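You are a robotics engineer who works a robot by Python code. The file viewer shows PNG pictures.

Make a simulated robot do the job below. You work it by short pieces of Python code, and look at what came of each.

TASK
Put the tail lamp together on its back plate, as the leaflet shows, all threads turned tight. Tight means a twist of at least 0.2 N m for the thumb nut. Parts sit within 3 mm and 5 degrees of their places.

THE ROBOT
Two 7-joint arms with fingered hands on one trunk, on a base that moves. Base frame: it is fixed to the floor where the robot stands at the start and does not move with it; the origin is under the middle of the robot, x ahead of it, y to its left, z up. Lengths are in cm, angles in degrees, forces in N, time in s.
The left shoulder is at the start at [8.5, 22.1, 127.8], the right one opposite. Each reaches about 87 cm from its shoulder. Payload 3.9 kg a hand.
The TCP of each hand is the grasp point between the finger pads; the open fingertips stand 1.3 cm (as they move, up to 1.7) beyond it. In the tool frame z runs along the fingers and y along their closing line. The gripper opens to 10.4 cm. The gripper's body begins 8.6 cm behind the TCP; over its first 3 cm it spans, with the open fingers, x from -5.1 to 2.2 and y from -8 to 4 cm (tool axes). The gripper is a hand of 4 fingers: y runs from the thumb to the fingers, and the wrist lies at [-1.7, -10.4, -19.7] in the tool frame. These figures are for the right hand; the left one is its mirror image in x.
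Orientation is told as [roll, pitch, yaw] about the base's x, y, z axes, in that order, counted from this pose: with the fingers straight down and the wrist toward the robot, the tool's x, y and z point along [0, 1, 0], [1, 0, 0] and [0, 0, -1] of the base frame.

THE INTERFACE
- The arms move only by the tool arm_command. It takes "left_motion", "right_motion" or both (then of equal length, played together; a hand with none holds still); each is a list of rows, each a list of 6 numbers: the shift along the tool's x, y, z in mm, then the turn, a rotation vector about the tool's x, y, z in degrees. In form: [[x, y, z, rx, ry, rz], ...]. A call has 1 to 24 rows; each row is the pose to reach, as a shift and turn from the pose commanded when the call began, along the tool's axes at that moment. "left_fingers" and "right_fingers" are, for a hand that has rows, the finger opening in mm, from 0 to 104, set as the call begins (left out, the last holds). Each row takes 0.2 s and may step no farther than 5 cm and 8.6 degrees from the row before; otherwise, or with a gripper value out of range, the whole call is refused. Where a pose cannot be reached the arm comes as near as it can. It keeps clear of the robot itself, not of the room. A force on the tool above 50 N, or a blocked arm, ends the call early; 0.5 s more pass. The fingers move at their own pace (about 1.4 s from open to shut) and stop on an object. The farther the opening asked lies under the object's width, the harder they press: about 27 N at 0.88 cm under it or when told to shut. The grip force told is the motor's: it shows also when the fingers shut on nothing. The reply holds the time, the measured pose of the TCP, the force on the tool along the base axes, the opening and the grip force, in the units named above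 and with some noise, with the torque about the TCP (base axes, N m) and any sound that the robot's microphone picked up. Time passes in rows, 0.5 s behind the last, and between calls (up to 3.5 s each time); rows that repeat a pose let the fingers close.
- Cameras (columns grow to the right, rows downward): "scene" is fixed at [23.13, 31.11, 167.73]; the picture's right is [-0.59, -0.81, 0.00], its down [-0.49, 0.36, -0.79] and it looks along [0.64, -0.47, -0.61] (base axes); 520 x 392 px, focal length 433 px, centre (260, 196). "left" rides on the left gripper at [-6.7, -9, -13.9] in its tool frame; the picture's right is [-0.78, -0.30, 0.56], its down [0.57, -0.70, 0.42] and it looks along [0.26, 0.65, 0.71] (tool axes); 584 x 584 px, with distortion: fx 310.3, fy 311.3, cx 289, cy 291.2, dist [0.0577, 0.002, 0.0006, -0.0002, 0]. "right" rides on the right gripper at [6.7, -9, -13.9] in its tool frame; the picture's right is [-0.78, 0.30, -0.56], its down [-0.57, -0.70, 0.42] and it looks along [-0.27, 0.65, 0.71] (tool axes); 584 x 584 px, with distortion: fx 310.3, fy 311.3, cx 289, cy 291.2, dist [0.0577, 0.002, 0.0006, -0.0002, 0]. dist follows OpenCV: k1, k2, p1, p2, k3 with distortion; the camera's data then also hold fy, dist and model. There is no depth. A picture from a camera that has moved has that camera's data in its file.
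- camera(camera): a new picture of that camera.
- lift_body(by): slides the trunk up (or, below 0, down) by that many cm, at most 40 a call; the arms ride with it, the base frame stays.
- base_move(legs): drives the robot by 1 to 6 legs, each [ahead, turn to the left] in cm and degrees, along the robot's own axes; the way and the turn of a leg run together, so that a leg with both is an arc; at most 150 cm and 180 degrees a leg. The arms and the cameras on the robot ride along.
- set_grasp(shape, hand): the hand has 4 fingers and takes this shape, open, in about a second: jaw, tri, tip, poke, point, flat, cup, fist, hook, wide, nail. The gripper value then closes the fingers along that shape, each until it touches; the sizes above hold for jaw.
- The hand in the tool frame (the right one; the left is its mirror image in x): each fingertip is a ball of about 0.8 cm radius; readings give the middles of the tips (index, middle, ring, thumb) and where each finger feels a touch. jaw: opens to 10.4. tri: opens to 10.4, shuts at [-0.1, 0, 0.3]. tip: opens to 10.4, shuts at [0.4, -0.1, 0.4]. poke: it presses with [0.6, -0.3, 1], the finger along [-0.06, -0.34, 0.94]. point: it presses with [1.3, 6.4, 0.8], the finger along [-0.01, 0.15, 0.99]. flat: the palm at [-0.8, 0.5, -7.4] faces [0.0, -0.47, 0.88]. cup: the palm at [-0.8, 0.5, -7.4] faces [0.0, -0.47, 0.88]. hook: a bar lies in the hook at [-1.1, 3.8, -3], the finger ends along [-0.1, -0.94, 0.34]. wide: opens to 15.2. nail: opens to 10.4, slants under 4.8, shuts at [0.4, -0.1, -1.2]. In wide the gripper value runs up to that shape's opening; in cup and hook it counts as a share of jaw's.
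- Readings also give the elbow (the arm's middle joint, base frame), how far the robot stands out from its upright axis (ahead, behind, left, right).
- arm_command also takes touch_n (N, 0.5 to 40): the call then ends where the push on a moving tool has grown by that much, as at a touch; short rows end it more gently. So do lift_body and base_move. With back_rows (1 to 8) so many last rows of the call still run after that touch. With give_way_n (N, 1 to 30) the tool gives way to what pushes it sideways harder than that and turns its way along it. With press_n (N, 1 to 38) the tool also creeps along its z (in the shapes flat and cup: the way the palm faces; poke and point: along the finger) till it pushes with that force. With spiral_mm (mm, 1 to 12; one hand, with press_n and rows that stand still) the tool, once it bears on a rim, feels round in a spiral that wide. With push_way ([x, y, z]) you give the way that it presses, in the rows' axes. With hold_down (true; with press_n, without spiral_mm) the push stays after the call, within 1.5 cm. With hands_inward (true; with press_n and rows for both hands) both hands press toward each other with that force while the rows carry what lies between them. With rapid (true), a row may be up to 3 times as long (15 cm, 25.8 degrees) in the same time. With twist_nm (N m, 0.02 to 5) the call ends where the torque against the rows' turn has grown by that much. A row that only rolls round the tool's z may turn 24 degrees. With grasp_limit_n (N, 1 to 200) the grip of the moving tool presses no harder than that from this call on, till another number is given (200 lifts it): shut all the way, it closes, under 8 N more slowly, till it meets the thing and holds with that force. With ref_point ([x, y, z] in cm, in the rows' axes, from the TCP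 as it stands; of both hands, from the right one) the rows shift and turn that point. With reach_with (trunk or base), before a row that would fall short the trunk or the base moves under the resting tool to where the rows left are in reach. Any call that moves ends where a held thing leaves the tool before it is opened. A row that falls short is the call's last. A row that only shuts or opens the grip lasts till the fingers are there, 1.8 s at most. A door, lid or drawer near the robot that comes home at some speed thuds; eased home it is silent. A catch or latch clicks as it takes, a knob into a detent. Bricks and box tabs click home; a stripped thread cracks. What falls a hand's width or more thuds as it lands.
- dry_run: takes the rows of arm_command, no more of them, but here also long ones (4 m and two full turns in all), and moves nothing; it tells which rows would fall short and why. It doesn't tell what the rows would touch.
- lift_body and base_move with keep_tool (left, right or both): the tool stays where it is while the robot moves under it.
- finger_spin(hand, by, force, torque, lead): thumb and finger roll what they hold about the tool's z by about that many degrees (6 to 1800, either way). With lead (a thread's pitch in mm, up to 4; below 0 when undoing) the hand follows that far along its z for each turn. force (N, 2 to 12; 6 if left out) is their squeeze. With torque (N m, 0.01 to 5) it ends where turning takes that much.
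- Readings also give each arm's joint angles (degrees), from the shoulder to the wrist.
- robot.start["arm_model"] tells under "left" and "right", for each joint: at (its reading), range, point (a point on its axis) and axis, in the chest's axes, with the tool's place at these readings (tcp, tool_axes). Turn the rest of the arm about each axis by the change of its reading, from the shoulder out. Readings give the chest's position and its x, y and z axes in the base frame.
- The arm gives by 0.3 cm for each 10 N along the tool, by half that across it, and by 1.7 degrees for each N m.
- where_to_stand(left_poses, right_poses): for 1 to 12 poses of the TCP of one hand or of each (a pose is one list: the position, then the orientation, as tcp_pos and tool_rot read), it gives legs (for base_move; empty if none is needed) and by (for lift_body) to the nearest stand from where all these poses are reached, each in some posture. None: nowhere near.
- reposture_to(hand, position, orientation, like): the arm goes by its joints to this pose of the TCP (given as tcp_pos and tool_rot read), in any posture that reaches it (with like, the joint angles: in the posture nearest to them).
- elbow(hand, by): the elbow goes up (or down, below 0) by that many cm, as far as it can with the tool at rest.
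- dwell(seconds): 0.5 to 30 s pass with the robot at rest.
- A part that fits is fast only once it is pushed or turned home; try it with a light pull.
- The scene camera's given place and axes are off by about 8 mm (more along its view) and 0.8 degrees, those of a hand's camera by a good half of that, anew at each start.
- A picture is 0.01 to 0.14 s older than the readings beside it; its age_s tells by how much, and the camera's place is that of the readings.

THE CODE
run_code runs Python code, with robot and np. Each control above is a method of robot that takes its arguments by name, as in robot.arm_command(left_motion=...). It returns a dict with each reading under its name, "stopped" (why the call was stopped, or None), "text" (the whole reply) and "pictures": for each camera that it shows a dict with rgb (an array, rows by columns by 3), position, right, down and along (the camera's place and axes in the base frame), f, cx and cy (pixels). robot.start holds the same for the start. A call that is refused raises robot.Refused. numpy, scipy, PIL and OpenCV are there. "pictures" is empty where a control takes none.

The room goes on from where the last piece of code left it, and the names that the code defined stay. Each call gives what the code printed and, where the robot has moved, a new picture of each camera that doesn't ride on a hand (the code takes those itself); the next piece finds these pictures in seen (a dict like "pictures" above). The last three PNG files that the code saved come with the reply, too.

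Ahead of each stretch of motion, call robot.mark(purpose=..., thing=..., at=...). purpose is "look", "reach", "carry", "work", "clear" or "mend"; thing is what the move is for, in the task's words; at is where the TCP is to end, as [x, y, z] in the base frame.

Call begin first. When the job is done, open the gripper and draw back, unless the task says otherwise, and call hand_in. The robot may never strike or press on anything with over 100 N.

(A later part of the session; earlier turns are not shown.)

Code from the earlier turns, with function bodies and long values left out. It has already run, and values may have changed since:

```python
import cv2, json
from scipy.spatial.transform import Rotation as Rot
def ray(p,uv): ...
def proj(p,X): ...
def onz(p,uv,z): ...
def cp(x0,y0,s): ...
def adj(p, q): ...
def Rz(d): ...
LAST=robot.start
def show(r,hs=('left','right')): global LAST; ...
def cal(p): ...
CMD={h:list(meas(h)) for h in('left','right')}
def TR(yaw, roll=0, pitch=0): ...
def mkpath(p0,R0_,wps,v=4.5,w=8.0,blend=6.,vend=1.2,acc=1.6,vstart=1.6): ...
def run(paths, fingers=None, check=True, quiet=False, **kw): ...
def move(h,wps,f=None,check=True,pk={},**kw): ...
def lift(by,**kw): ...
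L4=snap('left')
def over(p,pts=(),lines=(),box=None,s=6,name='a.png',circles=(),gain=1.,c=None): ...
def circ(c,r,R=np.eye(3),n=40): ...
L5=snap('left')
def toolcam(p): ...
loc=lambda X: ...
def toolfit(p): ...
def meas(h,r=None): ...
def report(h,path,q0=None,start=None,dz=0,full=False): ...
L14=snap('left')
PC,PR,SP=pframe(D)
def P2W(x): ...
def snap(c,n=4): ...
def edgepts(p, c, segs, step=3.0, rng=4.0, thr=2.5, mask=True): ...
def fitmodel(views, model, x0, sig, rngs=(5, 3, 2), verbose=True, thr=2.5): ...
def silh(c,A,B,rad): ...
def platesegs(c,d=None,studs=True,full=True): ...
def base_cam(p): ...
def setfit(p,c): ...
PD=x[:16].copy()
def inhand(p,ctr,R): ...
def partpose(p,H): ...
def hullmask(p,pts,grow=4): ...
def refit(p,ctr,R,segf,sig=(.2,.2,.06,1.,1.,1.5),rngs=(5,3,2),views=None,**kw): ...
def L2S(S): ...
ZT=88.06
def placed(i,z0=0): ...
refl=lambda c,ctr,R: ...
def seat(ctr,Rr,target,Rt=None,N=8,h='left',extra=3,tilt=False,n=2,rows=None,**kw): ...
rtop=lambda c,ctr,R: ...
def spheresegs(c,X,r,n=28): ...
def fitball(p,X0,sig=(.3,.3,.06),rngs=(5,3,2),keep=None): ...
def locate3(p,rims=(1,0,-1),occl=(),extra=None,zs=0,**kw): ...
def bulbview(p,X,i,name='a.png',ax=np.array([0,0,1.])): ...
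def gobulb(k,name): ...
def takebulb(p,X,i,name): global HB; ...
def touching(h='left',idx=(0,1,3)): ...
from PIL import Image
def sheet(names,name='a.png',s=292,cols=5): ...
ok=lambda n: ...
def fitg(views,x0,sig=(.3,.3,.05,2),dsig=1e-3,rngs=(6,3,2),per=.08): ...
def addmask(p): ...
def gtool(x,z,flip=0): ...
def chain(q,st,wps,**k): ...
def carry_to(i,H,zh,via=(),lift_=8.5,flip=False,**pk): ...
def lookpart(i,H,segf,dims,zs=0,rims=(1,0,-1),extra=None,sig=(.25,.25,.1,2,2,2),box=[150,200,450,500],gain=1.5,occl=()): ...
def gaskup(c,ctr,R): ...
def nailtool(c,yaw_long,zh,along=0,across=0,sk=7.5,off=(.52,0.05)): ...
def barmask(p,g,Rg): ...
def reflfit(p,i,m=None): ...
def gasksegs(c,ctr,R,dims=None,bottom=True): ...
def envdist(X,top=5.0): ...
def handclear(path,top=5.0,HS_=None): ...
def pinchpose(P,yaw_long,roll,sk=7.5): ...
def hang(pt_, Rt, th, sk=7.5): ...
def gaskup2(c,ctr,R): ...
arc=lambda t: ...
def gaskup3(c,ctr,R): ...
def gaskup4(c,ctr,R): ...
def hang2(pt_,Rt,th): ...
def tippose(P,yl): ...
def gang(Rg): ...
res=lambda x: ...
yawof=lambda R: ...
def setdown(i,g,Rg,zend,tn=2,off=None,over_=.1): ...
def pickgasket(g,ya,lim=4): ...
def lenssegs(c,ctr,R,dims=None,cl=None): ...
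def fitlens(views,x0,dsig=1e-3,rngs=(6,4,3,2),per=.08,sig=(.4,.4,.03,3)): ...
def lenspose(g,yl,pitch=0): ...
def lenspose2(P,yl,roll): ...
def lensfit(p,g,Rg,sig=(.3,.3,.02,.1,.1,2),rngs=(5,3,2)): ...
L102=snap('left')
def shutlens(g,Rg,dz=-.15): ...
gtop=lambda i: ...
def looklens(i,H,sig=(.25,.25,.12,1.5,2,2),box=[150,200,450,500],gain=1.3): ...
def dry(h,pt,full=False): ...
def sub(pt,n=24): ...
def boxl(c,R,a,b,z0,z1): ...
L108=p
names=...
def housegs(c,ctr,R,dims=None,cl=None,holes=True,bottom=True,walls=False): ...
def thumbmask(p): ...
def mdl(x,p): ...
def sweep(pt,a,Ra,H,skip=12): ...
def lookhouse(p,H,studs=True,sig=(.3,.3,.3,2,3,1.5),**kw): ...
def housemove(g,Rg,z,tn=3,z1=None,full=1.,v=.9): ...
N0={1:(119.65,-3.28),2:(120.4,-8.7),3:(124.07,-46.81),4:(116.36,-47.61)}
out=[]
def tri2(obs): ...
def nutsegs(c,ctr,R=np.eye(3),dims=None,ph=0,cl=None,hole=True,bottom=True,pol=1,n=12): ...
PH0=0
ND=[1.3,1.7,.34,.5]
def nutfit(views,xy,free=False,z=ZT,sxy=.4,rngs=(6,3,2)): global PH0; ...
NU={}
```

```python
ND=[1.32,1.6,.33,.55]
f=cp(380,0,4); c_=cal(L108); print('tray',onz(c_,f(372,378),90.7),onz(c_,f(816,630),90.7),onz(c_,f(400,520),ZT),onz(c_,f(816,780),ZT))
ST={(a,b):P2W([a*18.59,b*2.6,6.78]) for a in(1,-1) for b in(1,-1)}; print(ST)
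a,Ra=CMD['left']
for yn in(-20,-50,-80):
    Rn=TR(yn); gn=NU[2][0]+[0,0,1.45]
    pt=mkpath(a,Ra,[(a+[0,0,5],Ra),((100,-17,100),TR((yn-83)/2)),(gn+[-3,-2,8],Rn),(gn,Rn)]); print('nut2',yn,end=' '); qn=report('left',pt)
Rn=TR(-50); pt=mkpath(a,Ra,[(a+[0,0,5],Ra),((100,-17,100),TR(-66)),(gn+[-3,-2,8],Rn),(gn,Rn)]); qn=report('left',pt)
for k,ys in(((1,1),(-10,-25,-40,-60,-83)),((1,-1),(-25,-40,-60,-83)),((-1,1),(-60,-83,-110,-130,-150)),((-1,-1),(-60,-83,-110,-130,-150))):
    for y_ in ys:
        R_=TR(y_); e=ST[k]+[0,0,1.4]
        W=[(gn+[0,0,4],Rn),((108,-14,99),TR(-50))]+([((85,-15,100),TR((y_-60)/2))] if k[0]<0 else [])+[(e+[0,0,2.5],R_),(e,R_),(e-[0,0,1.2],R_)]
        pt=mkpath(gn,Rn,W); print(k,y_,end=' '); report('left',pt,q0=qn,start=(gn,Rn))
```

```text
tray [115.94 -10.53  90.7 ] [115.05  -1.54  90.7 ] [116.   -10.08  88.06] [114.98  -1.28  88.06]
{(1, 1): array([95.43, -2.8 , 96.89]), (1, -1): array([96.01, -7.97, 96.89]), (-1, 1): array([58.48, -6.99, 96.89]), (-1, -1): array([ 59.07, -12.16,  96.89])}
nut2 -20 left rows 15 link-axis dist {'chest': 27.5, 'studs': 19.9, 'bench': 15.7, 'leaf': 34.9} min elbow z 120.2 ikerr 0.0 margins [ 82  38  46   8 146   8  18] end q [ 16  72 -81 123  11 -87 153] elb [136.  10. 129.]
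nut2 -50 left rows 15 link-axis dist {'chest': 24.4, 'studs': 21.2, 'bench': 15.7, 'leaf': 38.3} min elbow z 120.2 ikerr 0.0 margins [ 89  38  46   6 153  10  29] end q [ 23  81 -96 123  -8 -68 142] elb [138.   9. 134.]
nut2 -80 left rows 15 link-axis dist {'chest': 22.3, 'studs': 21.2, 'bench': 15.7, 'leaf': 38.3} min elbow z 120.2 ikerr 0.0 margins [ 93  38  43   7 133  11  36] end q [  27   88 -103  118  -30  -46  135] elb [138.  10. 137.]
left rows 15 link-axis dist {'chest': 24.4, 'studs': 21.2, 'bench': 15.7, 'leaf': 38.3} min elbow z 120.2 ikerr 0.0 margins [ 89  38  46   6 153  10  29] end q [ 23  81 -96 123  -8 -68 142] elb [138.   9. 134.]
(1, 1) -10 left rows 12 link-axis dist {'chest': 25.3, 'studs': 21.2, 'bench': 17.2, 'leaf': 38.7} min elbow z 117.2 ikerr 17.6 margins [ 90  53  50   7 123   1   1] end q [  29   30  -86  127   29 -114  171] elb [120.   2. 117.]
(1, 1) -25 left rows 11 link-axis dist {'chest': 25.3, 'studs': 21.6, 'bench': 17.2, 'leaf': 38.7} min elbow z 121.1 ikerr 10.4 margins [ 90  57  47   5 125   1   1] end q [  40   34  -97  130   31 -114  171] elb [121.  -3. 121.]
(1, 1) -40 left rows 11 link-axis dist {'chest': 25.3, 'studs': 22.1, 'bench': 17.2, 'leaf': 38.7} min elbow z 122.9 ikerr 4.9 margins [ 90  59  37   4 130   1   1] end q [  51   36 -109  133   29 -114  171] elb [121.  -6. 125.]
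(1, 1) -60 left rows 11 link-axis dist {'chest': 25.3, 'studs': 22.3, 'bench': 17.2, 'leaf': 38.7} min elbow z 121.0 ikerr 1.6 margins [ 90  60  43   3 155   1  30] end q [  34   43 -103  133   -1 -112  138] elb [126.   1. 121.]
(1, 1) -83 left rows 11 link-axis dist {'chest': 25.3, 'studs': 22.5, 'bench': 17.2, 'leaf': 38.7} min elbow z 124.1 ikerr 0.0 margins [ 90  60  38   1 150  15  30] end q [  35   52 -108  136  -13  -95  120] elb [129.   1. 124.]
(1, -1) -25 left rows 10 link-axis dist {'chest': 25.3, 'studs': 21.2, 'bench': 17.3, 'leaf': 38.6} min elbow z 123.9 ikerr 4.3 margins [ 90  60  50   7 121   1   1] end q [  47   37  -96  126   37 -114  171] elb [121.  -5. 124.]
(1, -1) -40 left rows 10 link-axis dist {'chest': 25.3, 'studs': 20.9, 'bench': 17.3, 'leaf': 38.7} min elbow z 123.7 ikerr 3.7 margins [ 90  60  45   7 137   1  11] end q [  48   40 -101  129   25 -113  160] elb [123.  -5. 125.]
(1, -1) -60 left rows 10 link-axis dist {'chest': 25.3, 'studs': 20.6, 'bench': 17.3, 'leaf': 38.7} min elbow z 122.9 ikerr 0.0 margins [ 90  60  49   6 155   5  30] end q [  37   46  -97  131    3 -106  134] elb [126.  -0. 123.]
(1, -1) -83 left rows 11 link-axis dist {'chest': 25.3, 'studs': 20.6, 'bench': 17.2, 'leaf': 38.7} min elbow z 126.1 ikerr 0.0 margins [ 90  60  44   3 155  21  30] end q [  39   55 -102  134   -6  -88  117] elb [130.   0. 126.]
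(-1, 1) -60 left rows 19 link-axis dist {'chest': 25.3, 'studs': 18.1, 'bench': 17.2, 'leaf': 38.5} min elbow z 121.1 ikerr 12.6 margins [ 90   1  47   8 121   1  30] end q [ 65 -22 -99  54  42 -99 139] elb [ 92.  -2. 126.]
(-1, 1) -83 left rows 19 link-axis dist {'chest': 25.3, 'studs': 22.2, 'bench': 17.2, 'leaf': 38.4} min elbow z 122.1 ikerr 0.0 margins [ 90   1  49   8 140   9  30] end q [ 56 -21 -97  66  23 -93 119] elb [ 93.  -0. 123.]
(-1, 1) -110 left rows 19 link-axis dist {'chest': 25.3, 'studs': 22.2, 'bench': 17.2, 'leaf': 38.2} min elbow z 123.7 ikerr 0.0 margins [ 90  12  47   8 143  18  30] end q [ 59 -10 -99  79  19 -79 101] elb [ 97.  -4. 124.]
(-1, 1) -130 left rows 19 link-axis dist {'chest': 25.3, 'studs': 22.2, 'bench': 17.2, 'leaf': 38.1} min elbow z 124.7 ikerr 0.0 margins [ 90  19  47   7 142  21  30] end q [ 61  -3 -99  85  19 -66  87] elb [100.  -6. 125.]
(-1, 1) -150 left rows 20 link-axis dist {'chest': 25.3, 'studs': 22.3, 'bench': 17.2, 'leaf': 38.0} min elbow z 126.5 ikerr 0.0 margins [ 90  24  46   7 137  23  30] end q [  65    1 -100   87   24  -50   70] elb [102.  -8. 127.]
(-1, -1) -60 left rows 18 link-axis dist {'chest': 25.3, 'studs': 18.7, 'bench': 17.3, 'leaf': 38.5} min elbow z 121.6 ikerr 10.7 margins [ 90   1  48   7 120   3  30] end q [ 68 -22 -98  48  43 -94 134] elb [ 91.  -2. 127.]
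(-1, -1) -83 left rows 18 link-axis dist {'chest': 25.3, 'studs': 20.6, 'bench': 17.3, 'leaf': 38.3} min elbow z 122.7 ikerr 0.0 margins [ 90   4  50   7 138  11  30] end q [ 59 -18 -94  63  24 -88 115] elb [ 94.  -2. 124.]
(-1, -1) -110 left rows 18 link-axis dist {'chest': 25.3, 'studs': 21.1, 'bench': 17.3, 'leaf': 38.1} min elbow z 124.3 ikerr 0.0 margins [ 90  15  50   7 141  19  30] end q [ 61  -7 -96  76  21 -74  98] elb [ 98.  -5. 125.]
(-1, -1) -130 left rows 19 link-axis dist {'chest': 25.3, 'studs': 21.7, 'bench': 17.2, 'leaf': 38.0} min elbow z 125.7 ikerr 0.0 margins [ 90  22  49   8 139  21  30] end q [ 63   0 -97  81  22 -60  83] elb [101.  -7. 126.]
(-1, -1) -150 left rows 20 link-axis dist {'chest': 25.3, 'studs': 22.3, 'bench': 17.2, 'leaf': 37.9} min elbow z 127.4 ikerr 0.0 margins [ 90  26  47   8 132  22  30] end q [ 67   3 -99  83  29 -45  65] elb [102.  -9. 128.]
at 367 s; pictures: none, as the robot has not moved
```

```python
robot.mark(purpose='clear',thing='housing',at=[77,-7.6,100])
p0=meas('left')[0]+[0,0,.25]; p0[:2]=CMD['left'][0][:2]
r=run({'left':[(CMD['left'][0]+[0,0,.25],CMD['left'][1])]*2},{'left':100},check=False)
r=lift(5.5)
r=robot.set_grasp(shape='tip',hand='left'); show(r,['left']); print(r['left_fingertips'])
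L114=snap('left',6)
Rn=TR(-61); gn=NU[1][0]+[0,0,1.4]-Rn@np.array([-.4,-.1,0]); a,Ra=CMD['left']
pt=mkpath(a,Ra,[((100,-12,101),TR(-70)),(gn+[-3,-1,8],Rn),(gn+[0,0,3],Rn)],v=4.6,vend=.9); report('left',pt); handclear(pt,6.4)
robot.mark(purpose='reach',thing='thumb nut 1',at=[float(x) for x in gn+[0,0,3]])
r=run({'left':pt},{'left':36}); print(r['left_fingertips'])
p=snap('left',6); L115=p
n1=nutfit([p],NU[1][0][:2]); n2=nutfit([p],NU[2][0][:2])
over(p,lines=n1[2][0]+n2[2][0],box=[150,200,450,500],s=3.6,gain=1.4)
over(L114,box=[0,100,584,584],s=2,name='b.png')
```

```text
t 367.9 stopped: None base [88.52, 25.73, -93.2] chest [88.34, 25.8, 139.67]
  left [77.05, -7.63, 94.52] [-0.1, -0.3, -83.6] F [-0.3, -0.2, 0.0] T [-0.02, -0.02, -0.01] gap 8.48 gf 0.0 q [46.8, 15.4, -101.4, 106.8, 8.2, -98.4, 122.2] elb [110.89, -4.56, 120.15]
  + left joints allow a turn about the tool's z of [210.0, -30.0]
  err [ 0.04 -0.01 -0.26] [ 0.09  0.04 -0.05]
t 369.1 stopped: None base [88.52, 25.73, -93.2] chest [88.45, 25.74, 145.14]
  left [77.23, -7.57, 99.93] [-0.1, -0.2, -83.6] F [0.8, -0.1, 0.5] T [-0.02, -0.01, 0.0] gap 9.42 gf 0.2 q [46.8, 15.4, -101.4, 106.8, 8.2, -98.5, 122.2] elb [111.13, -4.49, 125.29]
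  right [41.56, -24.01, 114.26] [-0.1, -0.1, -104.0] F [-0.4, -0.2, -0.1] T [0.02, -0.04, -0.01] gap 3.28 gf 0.1 q [91.2, 100.8, -121.3, 99.2, -102.6, 23.3, -140.8] elb [38.6, 13.63, 154.07]
t 370.0 stopped: None base [88.52, 25.73, -93.2] chest [88.48, 25.78, 145.14]
  left [77.25, -7.56, 99.98] [-0.1, -0.3, -83.6] F [0.2, -0.9, 0.2] T [0.01, 0.04, -0.06] gap 9.86 gf 0.1 q [46.8, 15.4, -101.4, 106.8, 8.2, -98.5, 122.2] elb [111.13, -4.49, 125.29]
[[-1.17, 5.81, 0.32], [1.16, -0.22, -4.39], [3.03, -0.64, -4.97], [-0.03, -6.02, 0.06]]
left rows 14 link-axis dist {'chest': 21.6, 'studs': 23.6, 'bench': 18.8, 'leaf': 42.0} min elbow z 125.6 ikerr 0.0 margins [ 93  40  34  10 139  16  23] end q [  27   80 -112  120  -24  -65  148] elb [138.   9. 139.]
  hand clearance {'table': 6.2, 'refl': 5.6, 'board': 11.8, 'stud': 5.7, 'leaf': 21.5, 'wall': 37.9}
t 373.3 stopped: None base [88.52, 25.73, -93.2] chest [88.34, 25.8, 145.43]
  left [120.04, -3.29, 92.44] [-0.2, -0.1, -61.2] F [-0.5, -0.4, 0.3] T [-0.02, 0.01, 0.02] gap 3.53 gf 0.0 q [27.7, 80.7, -112.4, 119.5, -24.9, -64.9, 149.3] elb [137.46, 8.85, 139.42]
  + left joints allow a turn about the tool's z of [70.0, -100.0]
  err [ 0.18 -0.16 -0.16] [-0.18  0.08 -0.22]
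[[-0.92, 2.42, 0.38], [1.02, -0.28, -4.62], [2.99, -0.71, -5.31], [0.05, -2.68, 0.32]]
  nut [119.5  -3.3] phase 3 dims [1.32 1.6  0.33 0.55] score 38
  nut [120.27  -8.59] phase 12 dims [1.32 1.59 0.33 0.55] score 33
at 373 s; pictures: scene, a.png, b.png
```

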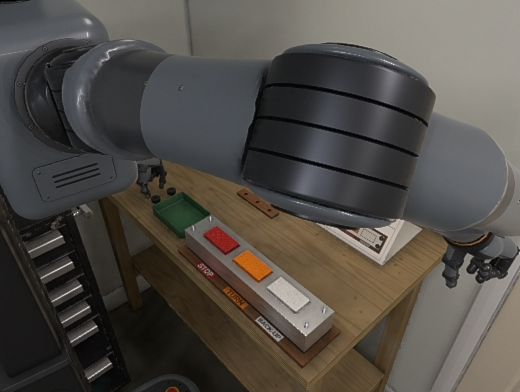

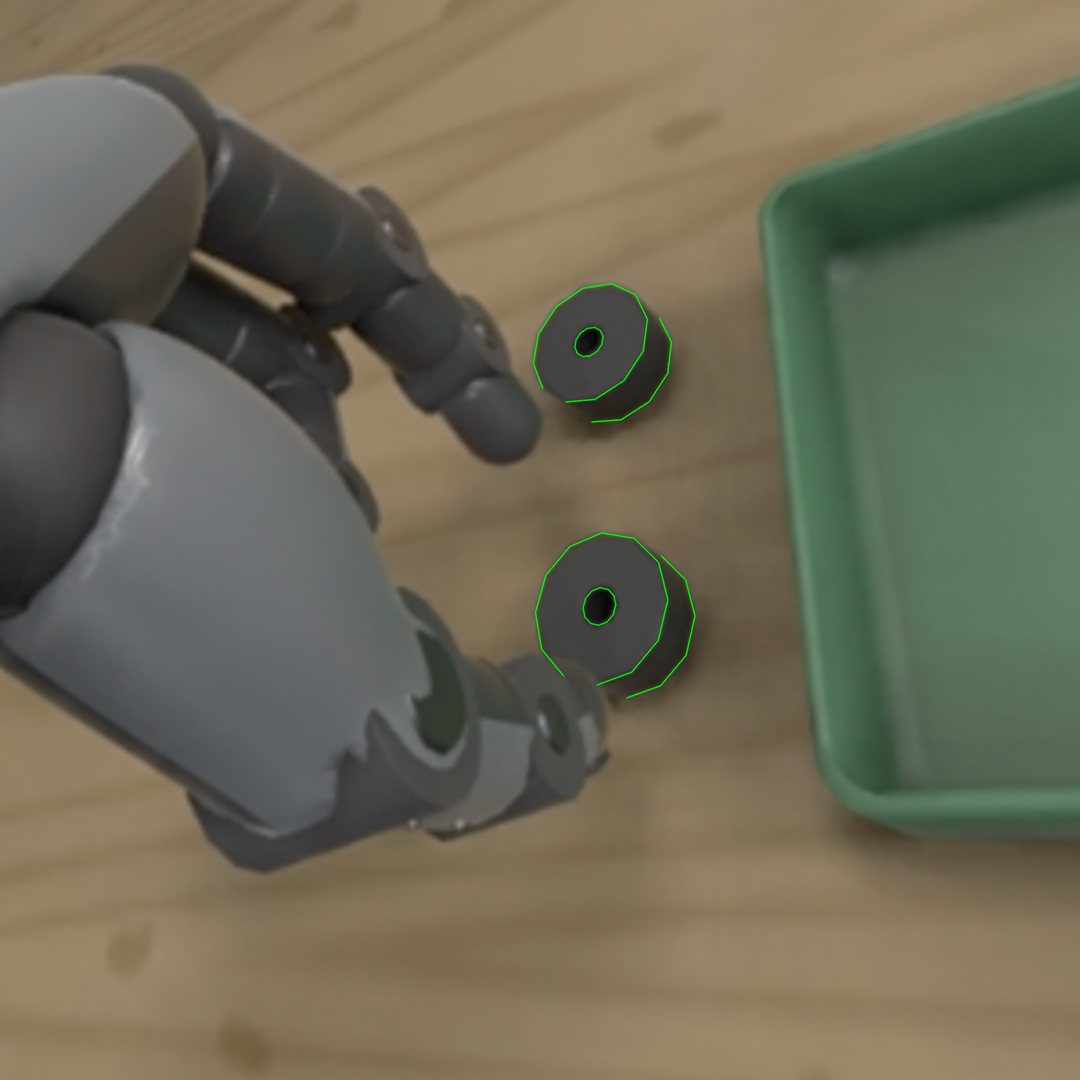

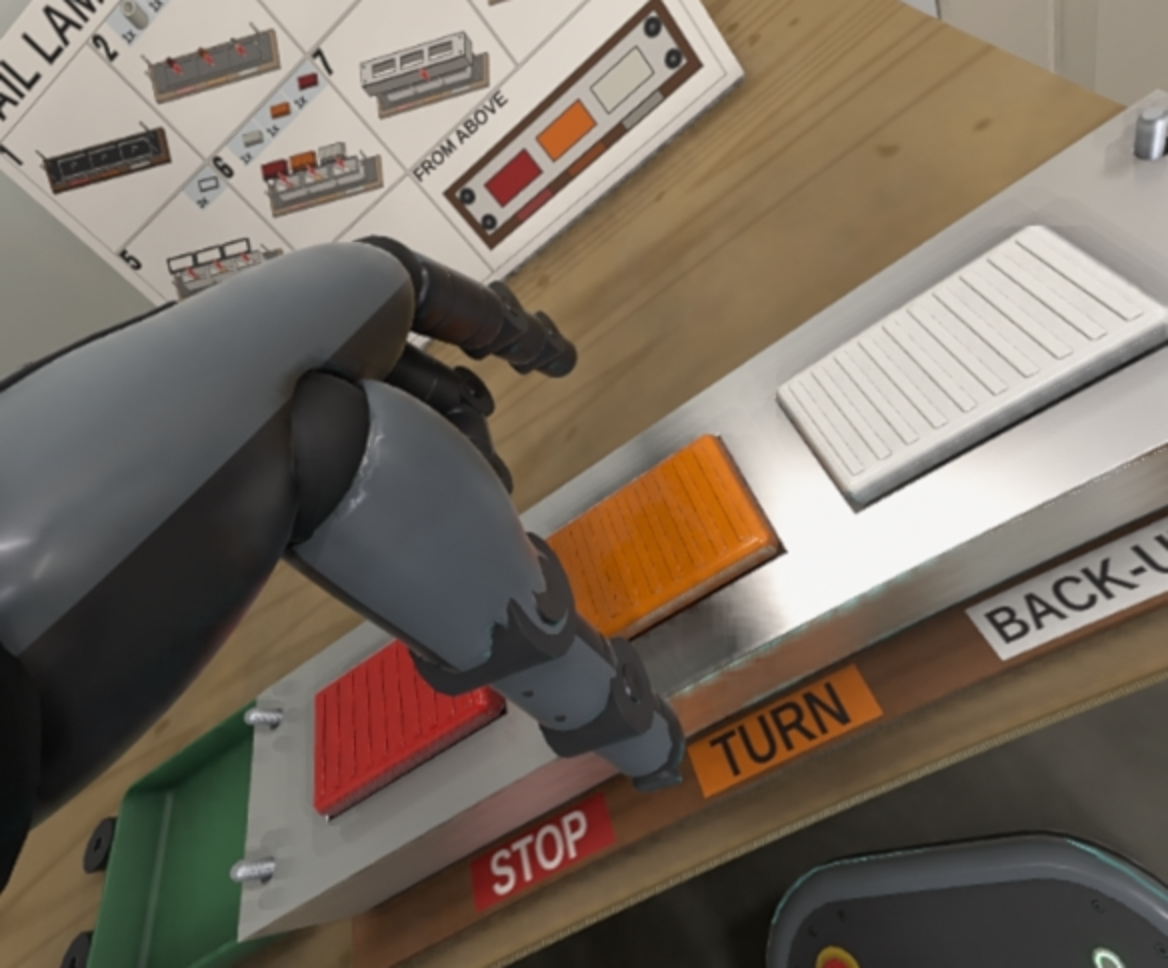

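```python
def pinchmid(): T=np.array(LAST['left_fingertips']); return (T[0]+T[3])/2
def nutdown(p,g,Rn=None,h=1.08):
    pt_,Rt=toolfit(p); p0,R_=CMD['left']; Rn=R_ if Rn is None else Rn; mid=pinchmid()
    tgt=g+[0,0,h]-Rn@mid; e=p0-pt_; e=e*.5
    return move('left',[(tgt+e+[0,0,1.6],Rn),(tgt+e,Rn)],touch_n=3,pk=dict(v=.7,blend=.4,vend=.3,vstart=.7,acc=.2))
r=nutdown(p,n1[0])
p=snap('left',6); n1=nutfit([p],n1[0][:2]); a,Ra=toolfit(p); print([(a+Ra@np.array(t)-n1[0]).round(2) for t in np.array(LAST['left_fingertips'])[[0,3]]],Ra.T@(n1[0]+[0,0,1.08]-a),pinchmid())
over(p,lines=n1[2][0],box=[220,280,380,440],s=6,gain=1.4)
```

```text
rows 6
t 375.1 stopped: None base [88.52, 25.73, -93.2] chest [88.33, 25.77, 145.4]
  left [119.9, -3.15, 89.54] [-0.2, 0.0, -61.2] F [-0.1, -0.4, 0.0] T [-0.01, -0.02, 0.01] gap 3.53 gf 0.1 q [25.8, 76.0, -111.5, 113.6, -24.9, -64.3, 150.8] elb [136.93, 8.59, 137.07]
  + left joints allow a turn about the tool's z of [70.0, -120.0]
  err [ 0.19 -0.04  0.14] [-0.09 -0.01 -0.08]
  nut [119.71  -3.28] phase 3 dims [1.32 1.6  0.33 0.55] score 27
[array([ 0.74, -2.48,  1.24]), array([-0.87,  2.45,  1.28])] [-0.37 -0.11  0.53] [-0.43 -0.13  0.35]
at 375 s; pictures: scene, a.png
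```

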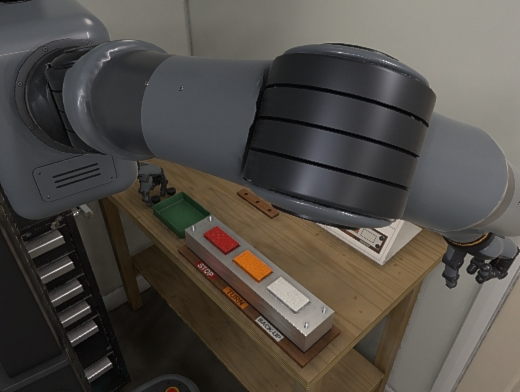

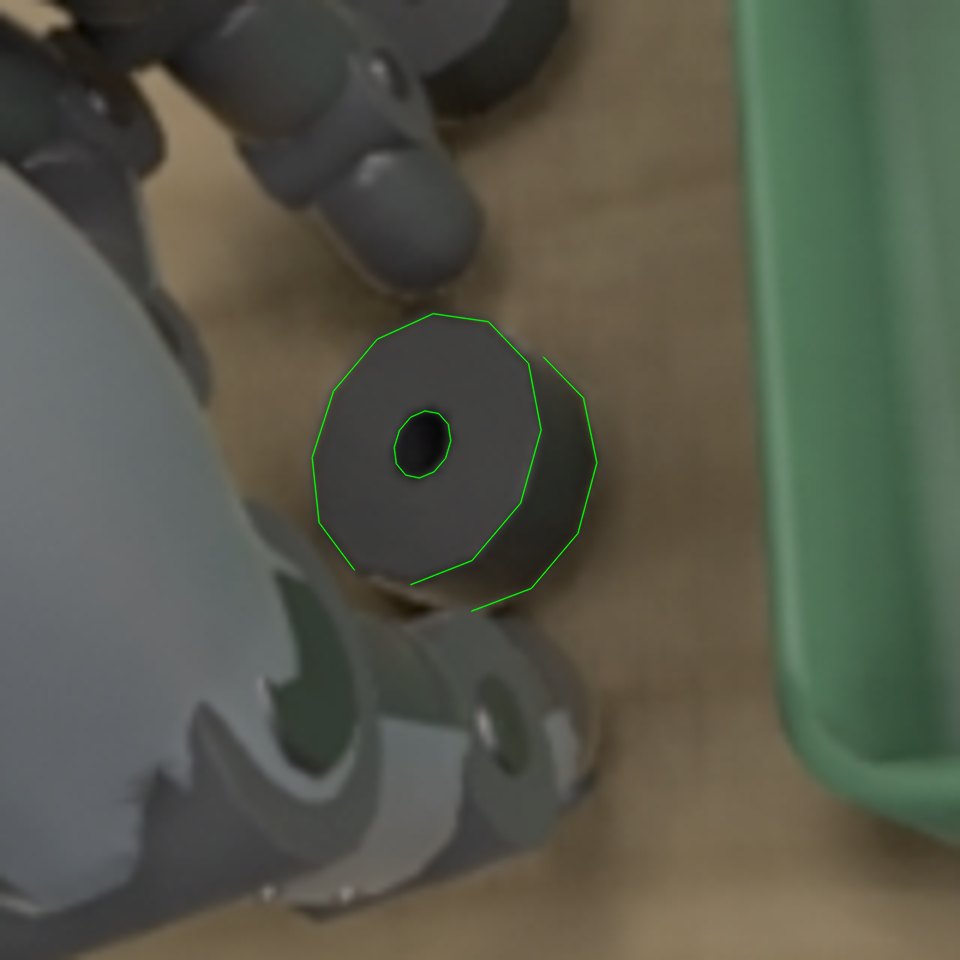

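```python
def nutpose(p,g,Rg,sig=(.2,.2,.2,4,4,10),rngs=(5,3,2),pol=1,**kw):
    global PH0; PH0=0; cl=Rg.T@(cal(p)['position']-g-Rg@[0,0,1.1]); sf=lambda c,ctr,R: nutsegs(c,ctr-R@[0,0,1.1],R,cl=cl+[0,0,1.1],pol=pol,**kw)
    m=p['mask']; p['mask']=tightmask(p)
    c2,Rg=refit(p,np.array(g)+Rg@[0,0,1.1],Rg,sf,sig=sig,rngs=rngs); p['mask']=m; return c2-Rg@[0,0,1.1],Rg,L2S(sf(cal(p),c2,Rg))
def tightmask(p):
    c=base_cam(p); pt_,Rt=toolcam(p); U=proj(c,np.array([pt_+Rt@np.array(t) for t in p['tips']])); m=np.zeros((584,584),np.uint8); t=np.linspace(0,6.28,16); cs=np.c_[np.cos(t),np.sin(t)]
    def hull(*a): cv2.fillConvexPoly(m,cv2.convexHull(np.int32(np.vstack(a))),1)
    hull(U[0]+13*cs,U[0]+[-30,-45]+18*cs); hull(U[3]+17*cs,U[3]+[-35,8]+25*cs); hull(np.array([[0,288],[180,213],[205,220],[190,290],[240,335],[265,375],[200,435],[20,520],[0,560]]))
    return m>0
p0,R_=CMD['left']
r=run({'left':[(p0-[0,0,.12],R_)]*3},{'left':0},grasp_limit_n=8,check=False)
p=snap('left',6); g,Rg,ls=nutpose(p,n1[0],Rz(n1[1]),sig=(.3,.3,.1,2,2,10)); Hh=inhand(p,g,Rg); print(g,Rot.from_matrix(Rg).as_euler('xyz',degrees=True),Hh[0],LAST['left_fingertips'])
im,_=over(p,lines=ls,box=[220,280,380,440],s=6,gain=1.4,name=None); mk=cv2.resize(tightmask(p)[280:440,220:380].astype(np.uint8),im.shape[1::-1],interpolation=cv2.INTER_NEAREST)>0; im[mk]=(im[mk]*.85+[25,0,0]).astype(np.uint8); Image.fromarray(im).save('a.png')
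```

```text
t 376.1 stopped: None base [88.52, 25.73, -93.2] chest [88.33, 25.76, 145.4]
  left [119.94, -3.05, 89.57] [-0.2, 0.0, -61.2] F [0.2, 0.2, 0.2] T [0.02, -0.02, -0.02] gap 2.19 gf 8.0 q [25.6, 75.8, -111.5, 113.4, -25.1, -64.4, 150.9] elb [136.21, 8.66, 137.12]
  + left_mean force [0.13, 0.26, 0.0]
  + left_touch [[-0.73, 1.11, 0.41], None, None, [-0.09, -1.3, 0.31]]
  + right_mean force [-0.05, -0.27, -0.13]
  + left joints allow a turn about the tool's z of [70.0, -120.0]
  err [-0.12  0.21  0.03] [ 0.05  0.03 -0.11]
  fit n=47 inl=44 med=0.16 x [-0.224, 0.213, 0.017, 0.34, 0.1, -1.732] sd [0.06, 0.03, 0.08, 1.3, 0.89, 3.12]
[119.48  -3.06  88.08] [0.34 0.09 1.24] [-0.38 -0.11  1.44] [[-0.81, 1.73, 0.33], [1.02, -0.28, -4.62], [2.99, -0.71, -5.31], [0.0, -2.05, 0.24]]
at 376 s; pictures: scene, a.png
```

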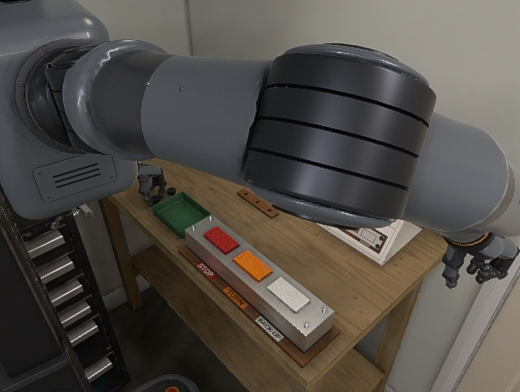

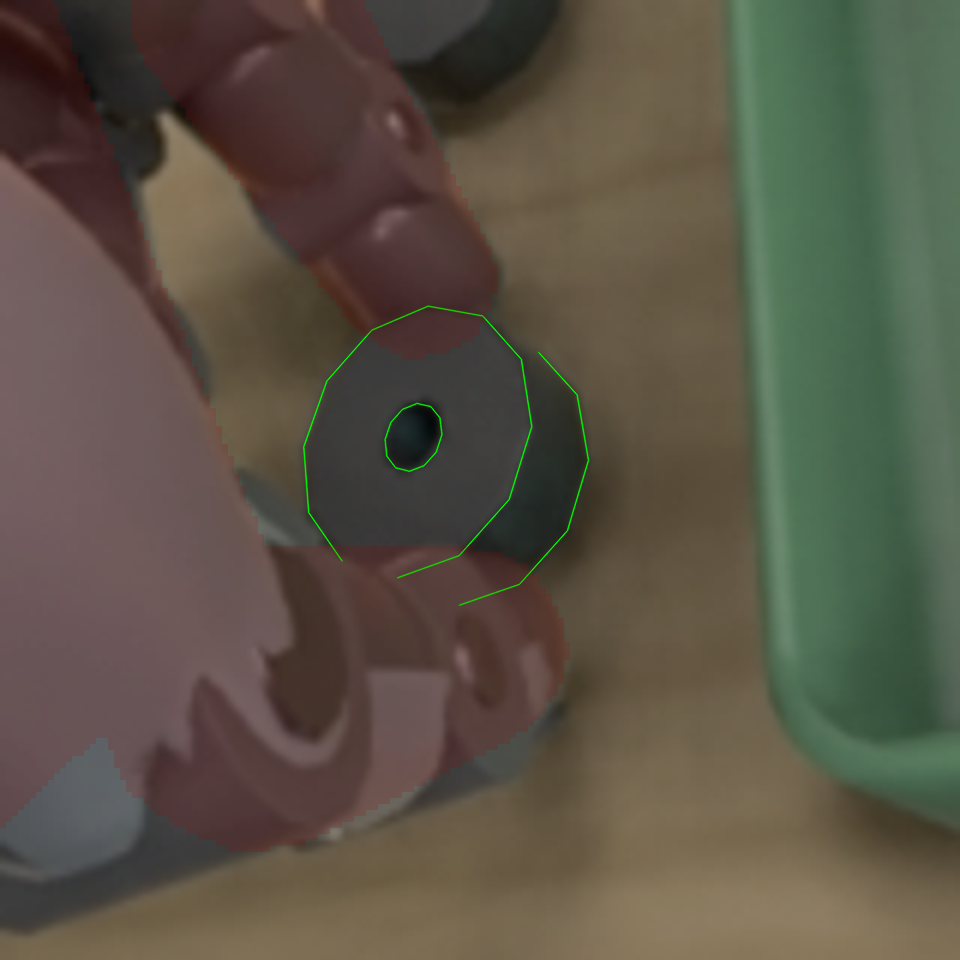

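```python
a,Ra=CMD['left']; Rp=TR(-68); Hp=Hh[0].copy()
pp=ST[(1,1)]+[0,0,1.0]-Rp@Hp
pt=mkpath(a,Ra,[(a+[0,0,4.5],Ra),((110,-5,99),TR(-65)),(pp+[1.5,0,1.6],Rp),(pp,Rp)],v=4.,vstart=.9,vend=.6,acc=1.2); report('left',pt); print(np.array([x_ for x_,_ in pt]).round(1))
assert dry('left',pt)
robot.mark(purpose='carry',thing='thumb nut 1',at=[float(x) for x in pp])
r=run({'left':pt})
p=snap('left',6); L116=p; g,Rg=partpose(p,Hh); g,Rg,ls=nutpose(p,g,Rg,sig=(.1,.1,.1,3,3,5))
Hg,HRg=P2W([-.05,0,.23]),PR
over(p,lines=ls+L2S(housegs(cal(p),Hg,HRg,walls=True))+[circ(ST[k],.3) for k in ST]+L2S(platesegs(cal(p),studs=False,full=False)),box=[150,150,584,584],s=2.6,gain=1.2)
```

```text
left rows 12 link-axis dist {'chest': 19.8, 'studs': 24.5, 'bench': 16.7, 'leaf': 45.2} min elbow z 126.8 ikerr 0.0 margins [ 91  64  35   8 138  12  21] end q [  31   45 -106  128   -8 -102  132] elb [127.   2. 127.]
[[119.9  -3.1  90.3]
 [119.9  -3.1  92.2]
 [118.5  -3.4  94.7]
 [115.4  -4.   96.3]
 [112.2  -4.4  97.8]
 [108.8  -4.5  98.9]
 [105.3  -4.2  99.7]
 [101.8  -3.6 100.2]
 [ 99.1  -3.1 100.7]
 [ 97.2  -2.8 100.6]
 [ 96.2  -2.8  99.7]
 [ 95.8  -2.8  99.3]]
every row is in reach
t 379.0 stopped: None base [88.52, 25.73, -93.2] chest [88.31, 25.99, 145.2]
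  left [95.78, -2.93, 99.26] [0.1, 0.0, -67.8] F [-0.1, 0.4, 0.4] T [-0.01, -0.01, 0.0] gap 1.99 gf 7.8 q [32.1, 45.1, -105.7, 128.7, -8.1, -102.6, 132.6] elb [126.76, 1.99, 126.59]
  + left_touch [[-0.61, 1.11, 0.41], None, None, [-0.01, -1.31, 0.33]]
  + left joints allow a turn about the tool's z of [350.0, -20.0]
  err [ 0.03 -0.1  -0.01] [-0.1  -0.18  0.25]
  fit n=44 inl=42 med=0.11 x [0.016, -0.004, 0.028, -0.814, -0.135, -2.109] sd [0.04, 0.03, 0.07, 1.56, 1.03, 2.73]
at 379 s; pictures: scene, a.png
```

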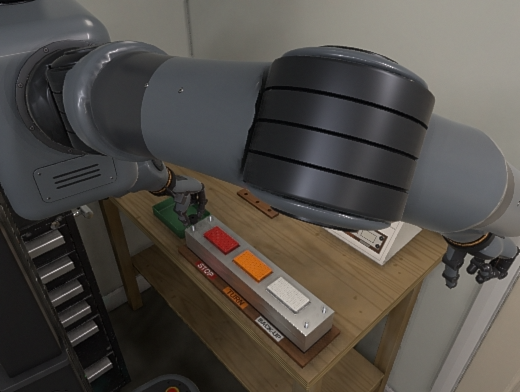

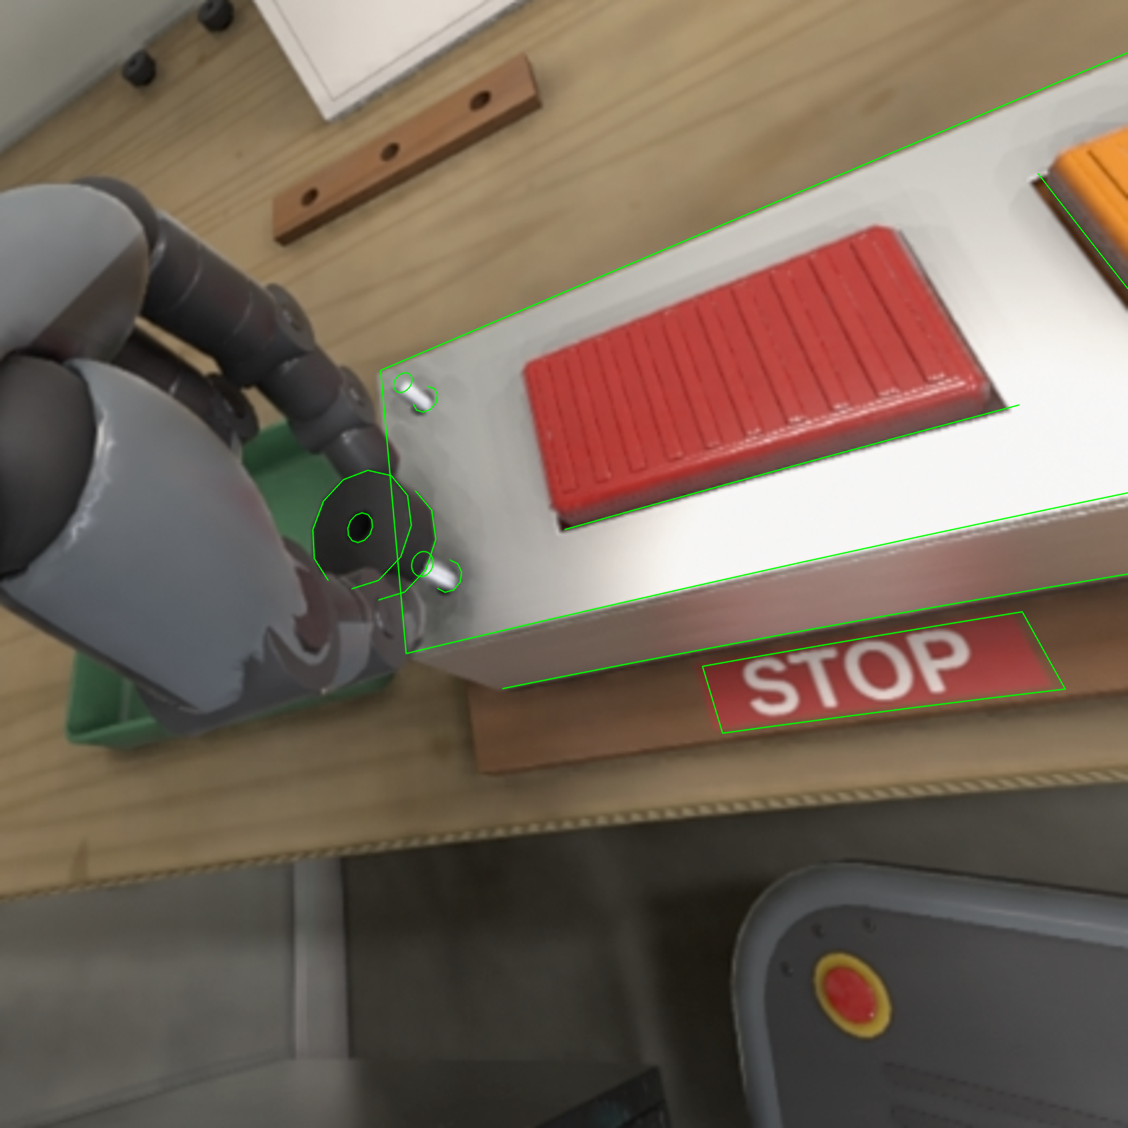

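```python
NUTS={}; HP=np.array([-.08,.03,.23,.1,0,0])   # housing in plate frame: u,v,z,yaw,roll,pitch
def hpose(h): return P2W(h[:3]),PR@Rot.from_euler('zxy',h[3:],degrees=True).as_matrix()
def locate4(p,occl=(),hs=(.04,.04,.03,.08,.1,.05),skip=(),verbose=True):
    c=base_cam(p); m0=p['mask']; m=m0.copy() if p['tips'][3][1]<-4 else tightmask(p)|hullmask(p,[toolcam(p)[0]+toolcam(p)[1]@(np.array(p['tips'][3])+[x_,y_,z_]) for x_ in(-1.1,1.1) for y_,z_ in((-1,1),(.8,1),(-2.2,-3))],2)
    for pts in occl: m=m|hullmask(p,pts,3)
    for k in NUTS: m=m|hullmask(p,list(circ(ST[k]+[0,0,.45],1.4))+list(circ(ST[k]+[0,0,-.7],1.4)),2)
    lu,v0,v1,lz,su,sv,sr,sh,sp,pu,pv,bu,bn,bf,bz,lo=PD; g0,R0=hpose(HP); cl=R0.T@(c['position']-g0); cp_=loc(c['position'])
    S=platesegs(c,studs=False,full=False) if cp_[1]>4.5 else []
    for k in ST:
        if k not in NUTS and k not in skip: S+=silh(c,ST[k]-[0,0,1.0],ST[k]-[0,0,.15],sr)
    def mdl(x,p):
        g_,R_=hpose(HP+x[6:]); return adj(c,x[:6]),S+housegs(c,g_,R_,cl=cl,holes=False,walls=True)
    p['mask']=m; x,sd=fitmodel([p],mdl,np.zeros(12),[.12]*3+[.08]*3+list(hs),rngs=(5,3,2),verbose=verbose); setfit(p,adj(c,x[:6])); p['mask']=m0
    return HP+x[6:],L2S(mdl(x,p)[1])
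thumbmask(L114); h114,ls=locate4(L114,hs=(.1,.1,.1,.3,.3,.2)); print(h114)
over(L114,lines=ls,box=[0,100,584,584],s=2.2,name='b.png')
HP=h114
def looknut(p,H,k,box=[250,260,400,410],**kw):
    g,Rg=partpose(p,H); g,Rg,ln=nutpose(p,g,Rg,sig=(.1,.1,.1,3,3,6),**kw); Hn=inhand(p,g,Rg)
    h,ls=locate4(p,occl=[list(circ(g+[0,0,1.6],1.35))+list(circ(g+[0,0,.5],1.35))]); g,Rg=partpose(p,Hn)
    print('  nut base from stud top',(PR.T@(g-ST[k])).round(2),'tilt',(PR.T@Rg[:,2]*57.3)[:2].round(1),'in hand',Hn[0],'housing',h)
    cl=Rg.T@(cal(p)['position']-g); over(p,lines=ls+L2S(nutsegs(cal(p),g,Rg,cl=cl))+[circ(ST[j],.3) for j in ST if j not in NUTS],box=box,s=1000/(box[2]-box[0]),gain=1.3)
    return g,Rg,Hn
g,Rg,Hn=looknut(p,Hh,(1,1))
```

```text
fit n=723 inl=716 med=0.08 x [-0.016, -0.062, -0.106, -0.055, -0.048, -0.08, 0.013, 0.086, -0.006, -0.1, 0.084, 0.026] sd [0.04, 0.03, 0.03, 0.06, 0.07, 0.05, 0.02, 0.01, 0.03, 0.03, 0.09, 0.07]
[-0.07  0.12  0.22 -0.    0.08  0.03]
  fit n=44 inl=42 med=0.12 x [0.016, -0.003, 0.03, -0.795, -0.157, -2.576] sd [0.04, 0.03, 0.07, 1.56, 1.03, 2.86]
  fit n=419 inl=418 med=0.07 x [0.073, -0.171, -0.057, 0.027, 0.015, -0.02, 0.019, -0.162, 0.008, -0.102, -0.012, 0.001] sd [0.03, 0.03, 0.03, 0.06, 0.07, 0.06, 0.01, 0.01, 0.03, 0.06, 0.07, 0.05]
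  nut base from stud top [-0.12 -0.25  1.09] tilt [-0.2  0.6] in hand [-0.37 -0.09  1.41] housing [-0.05 -0.05  0.23 -0.1   0.07  0.03]
at 379 s; pictures: b.png, a.png
```

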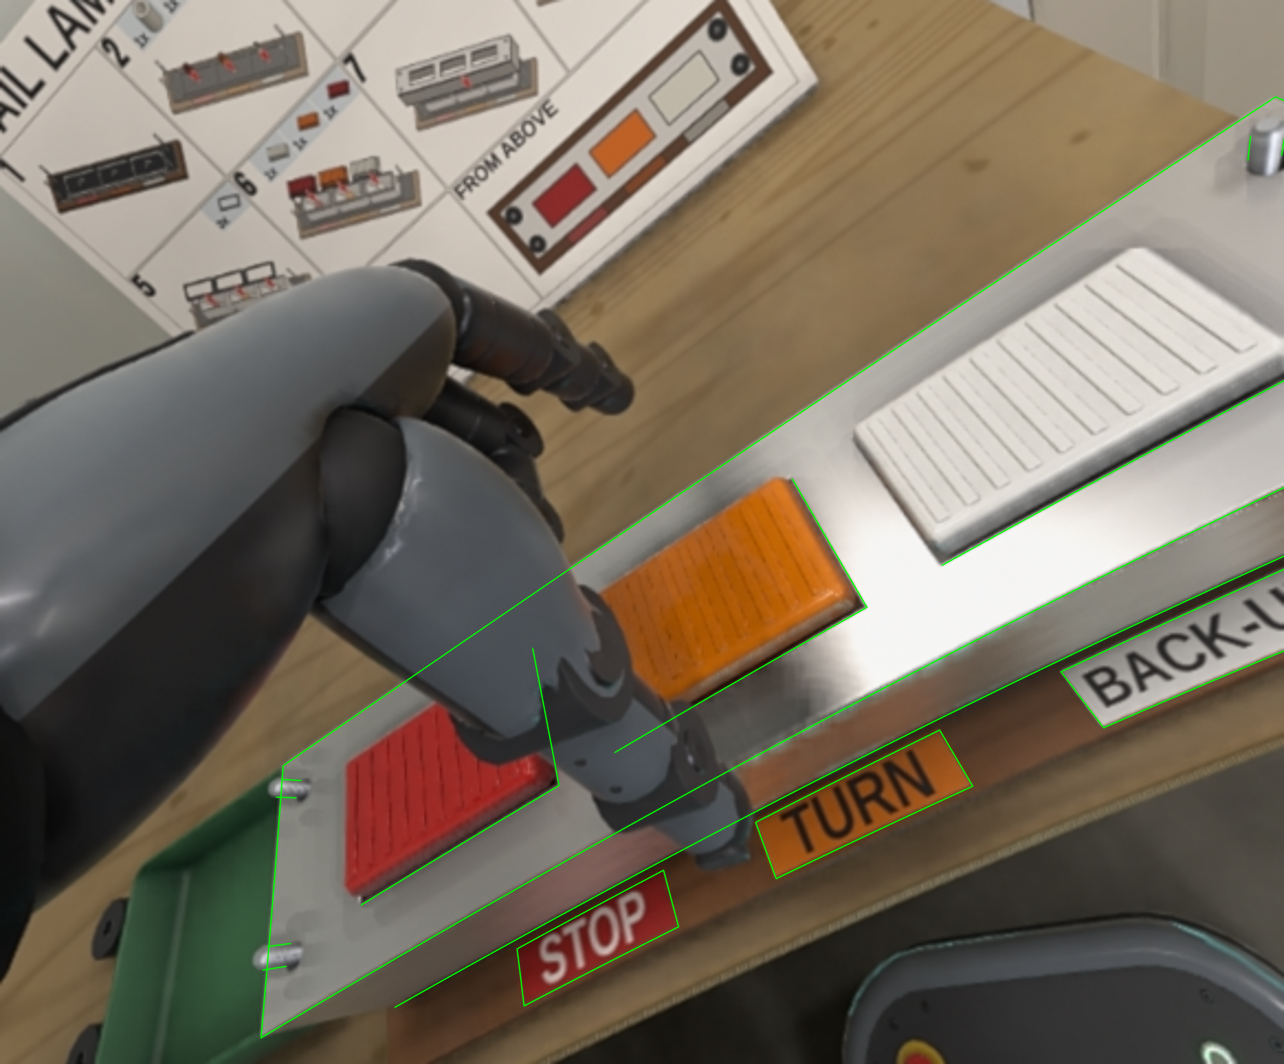

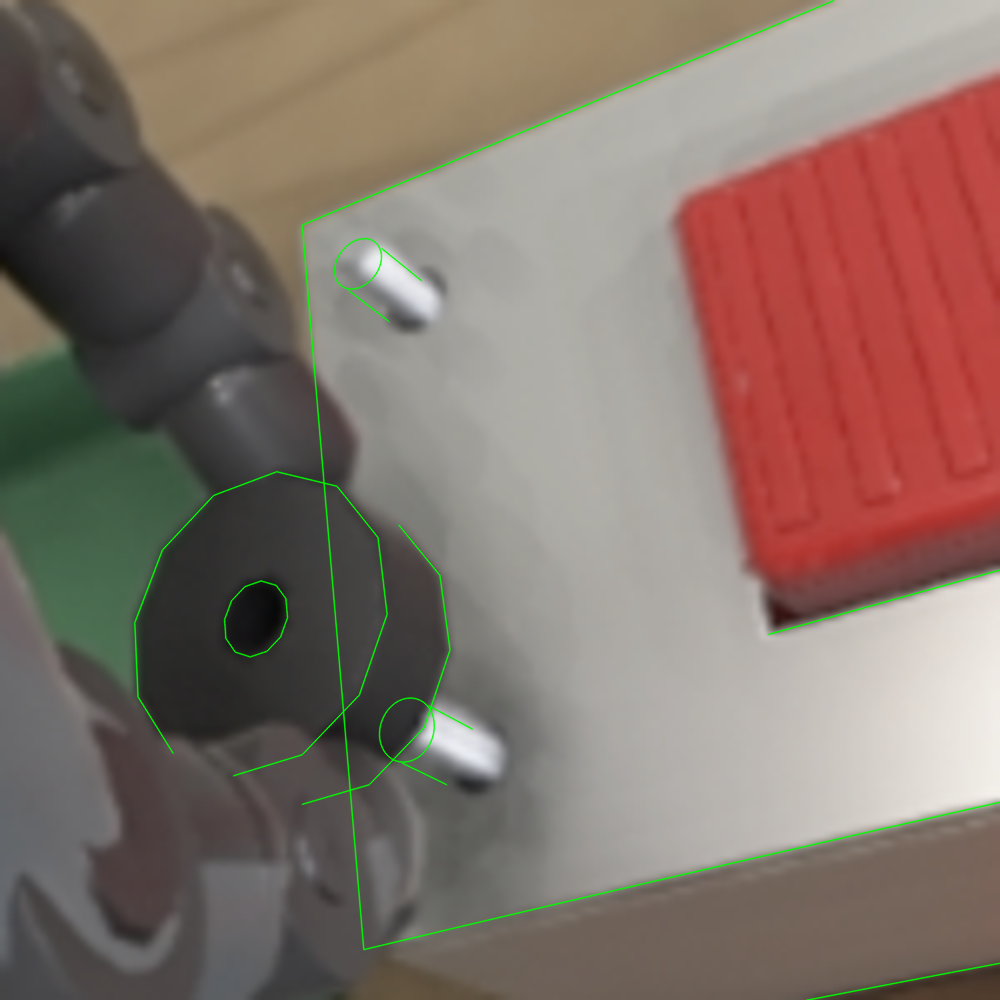

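```python
Hh=Hn
def nutset(g,k,z=-.5,z1=.45,tn=2,v=.3):
    p0,R_=CMD['left']; d=ST[k]-g; W=([(p0+d+[0,0,z1],R_)] if z1 is not None else [])+[(p0+d+[0,0,z],R_)]
    return move('left',W,touch_n=tn,pk=dict(v=v,blend=.1,vend=v*.7,vstart=v,acc=.1))
r=nutset(g,(1,1))
p=snap('left',6); g,Rg,Hn=looknut(p,Hh,(1,1))
```

```text
rows 6
t 380.6 stopped: stopped in row 6 (left hand): the force on the tool changed by as much as was asked; the commanded pose now lies on the row's line, as far along as the tool got base [88.52, 25.73, -93.2] chest [88.32, 25.99, 145.25]
  left [95.87, -2.51, 98.25] [0.0, 0.0, -67.8] F [-0.2, 0.9, 0.5] T [0.01, -0.02, 0.03] gap 2.03 gf 8.1 q [32.0, 44.6, -106.8, 127.2, -8.6, -101.5, 133.7] elb [126.59, 2.13, 126.55]
  + left_touch [[-0.67, 1.04, 0.38], None, None, [-0.2, -1.33, 0.32]]
  + left joints allow a turn about the tool's z of [350.0, -20.0]
  + stopped in row 6 (left hand) the force on the tool changed by as much as was asked; the commanded pose now lies on the row's line, as far along as the tool got
  fit n=44 inl=42 med=0.17 x [-0.061, -0.016, -0.021, -1.456, -0.534, 1.127] sd [0.04, 0.03, 0.07, 1.61, 1.03, 2.97]
  fit n=429 inl=427 med=0.09 x [-0.002, -0.151, 0.06, 0.02, -0.043, -0.039, 0.01, -0.16, 0.015, -0.131, 0.024, 0.003] sd [0.03, 0.03, 0.03, 0.06, 0.07, 0.06, 0.01, 0.01, 0.03, 0.06, 0.07, 0.05]
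  nut base from stud top [-0.09 -0.03  0.12] tilt [-0.5  2. ] in hand [-0.44 -0.06  1.43] housing [-0.06 -0.04  0.24 -0.13  0.11  0.03]
at 381 s; pictures: scene, a.png
```

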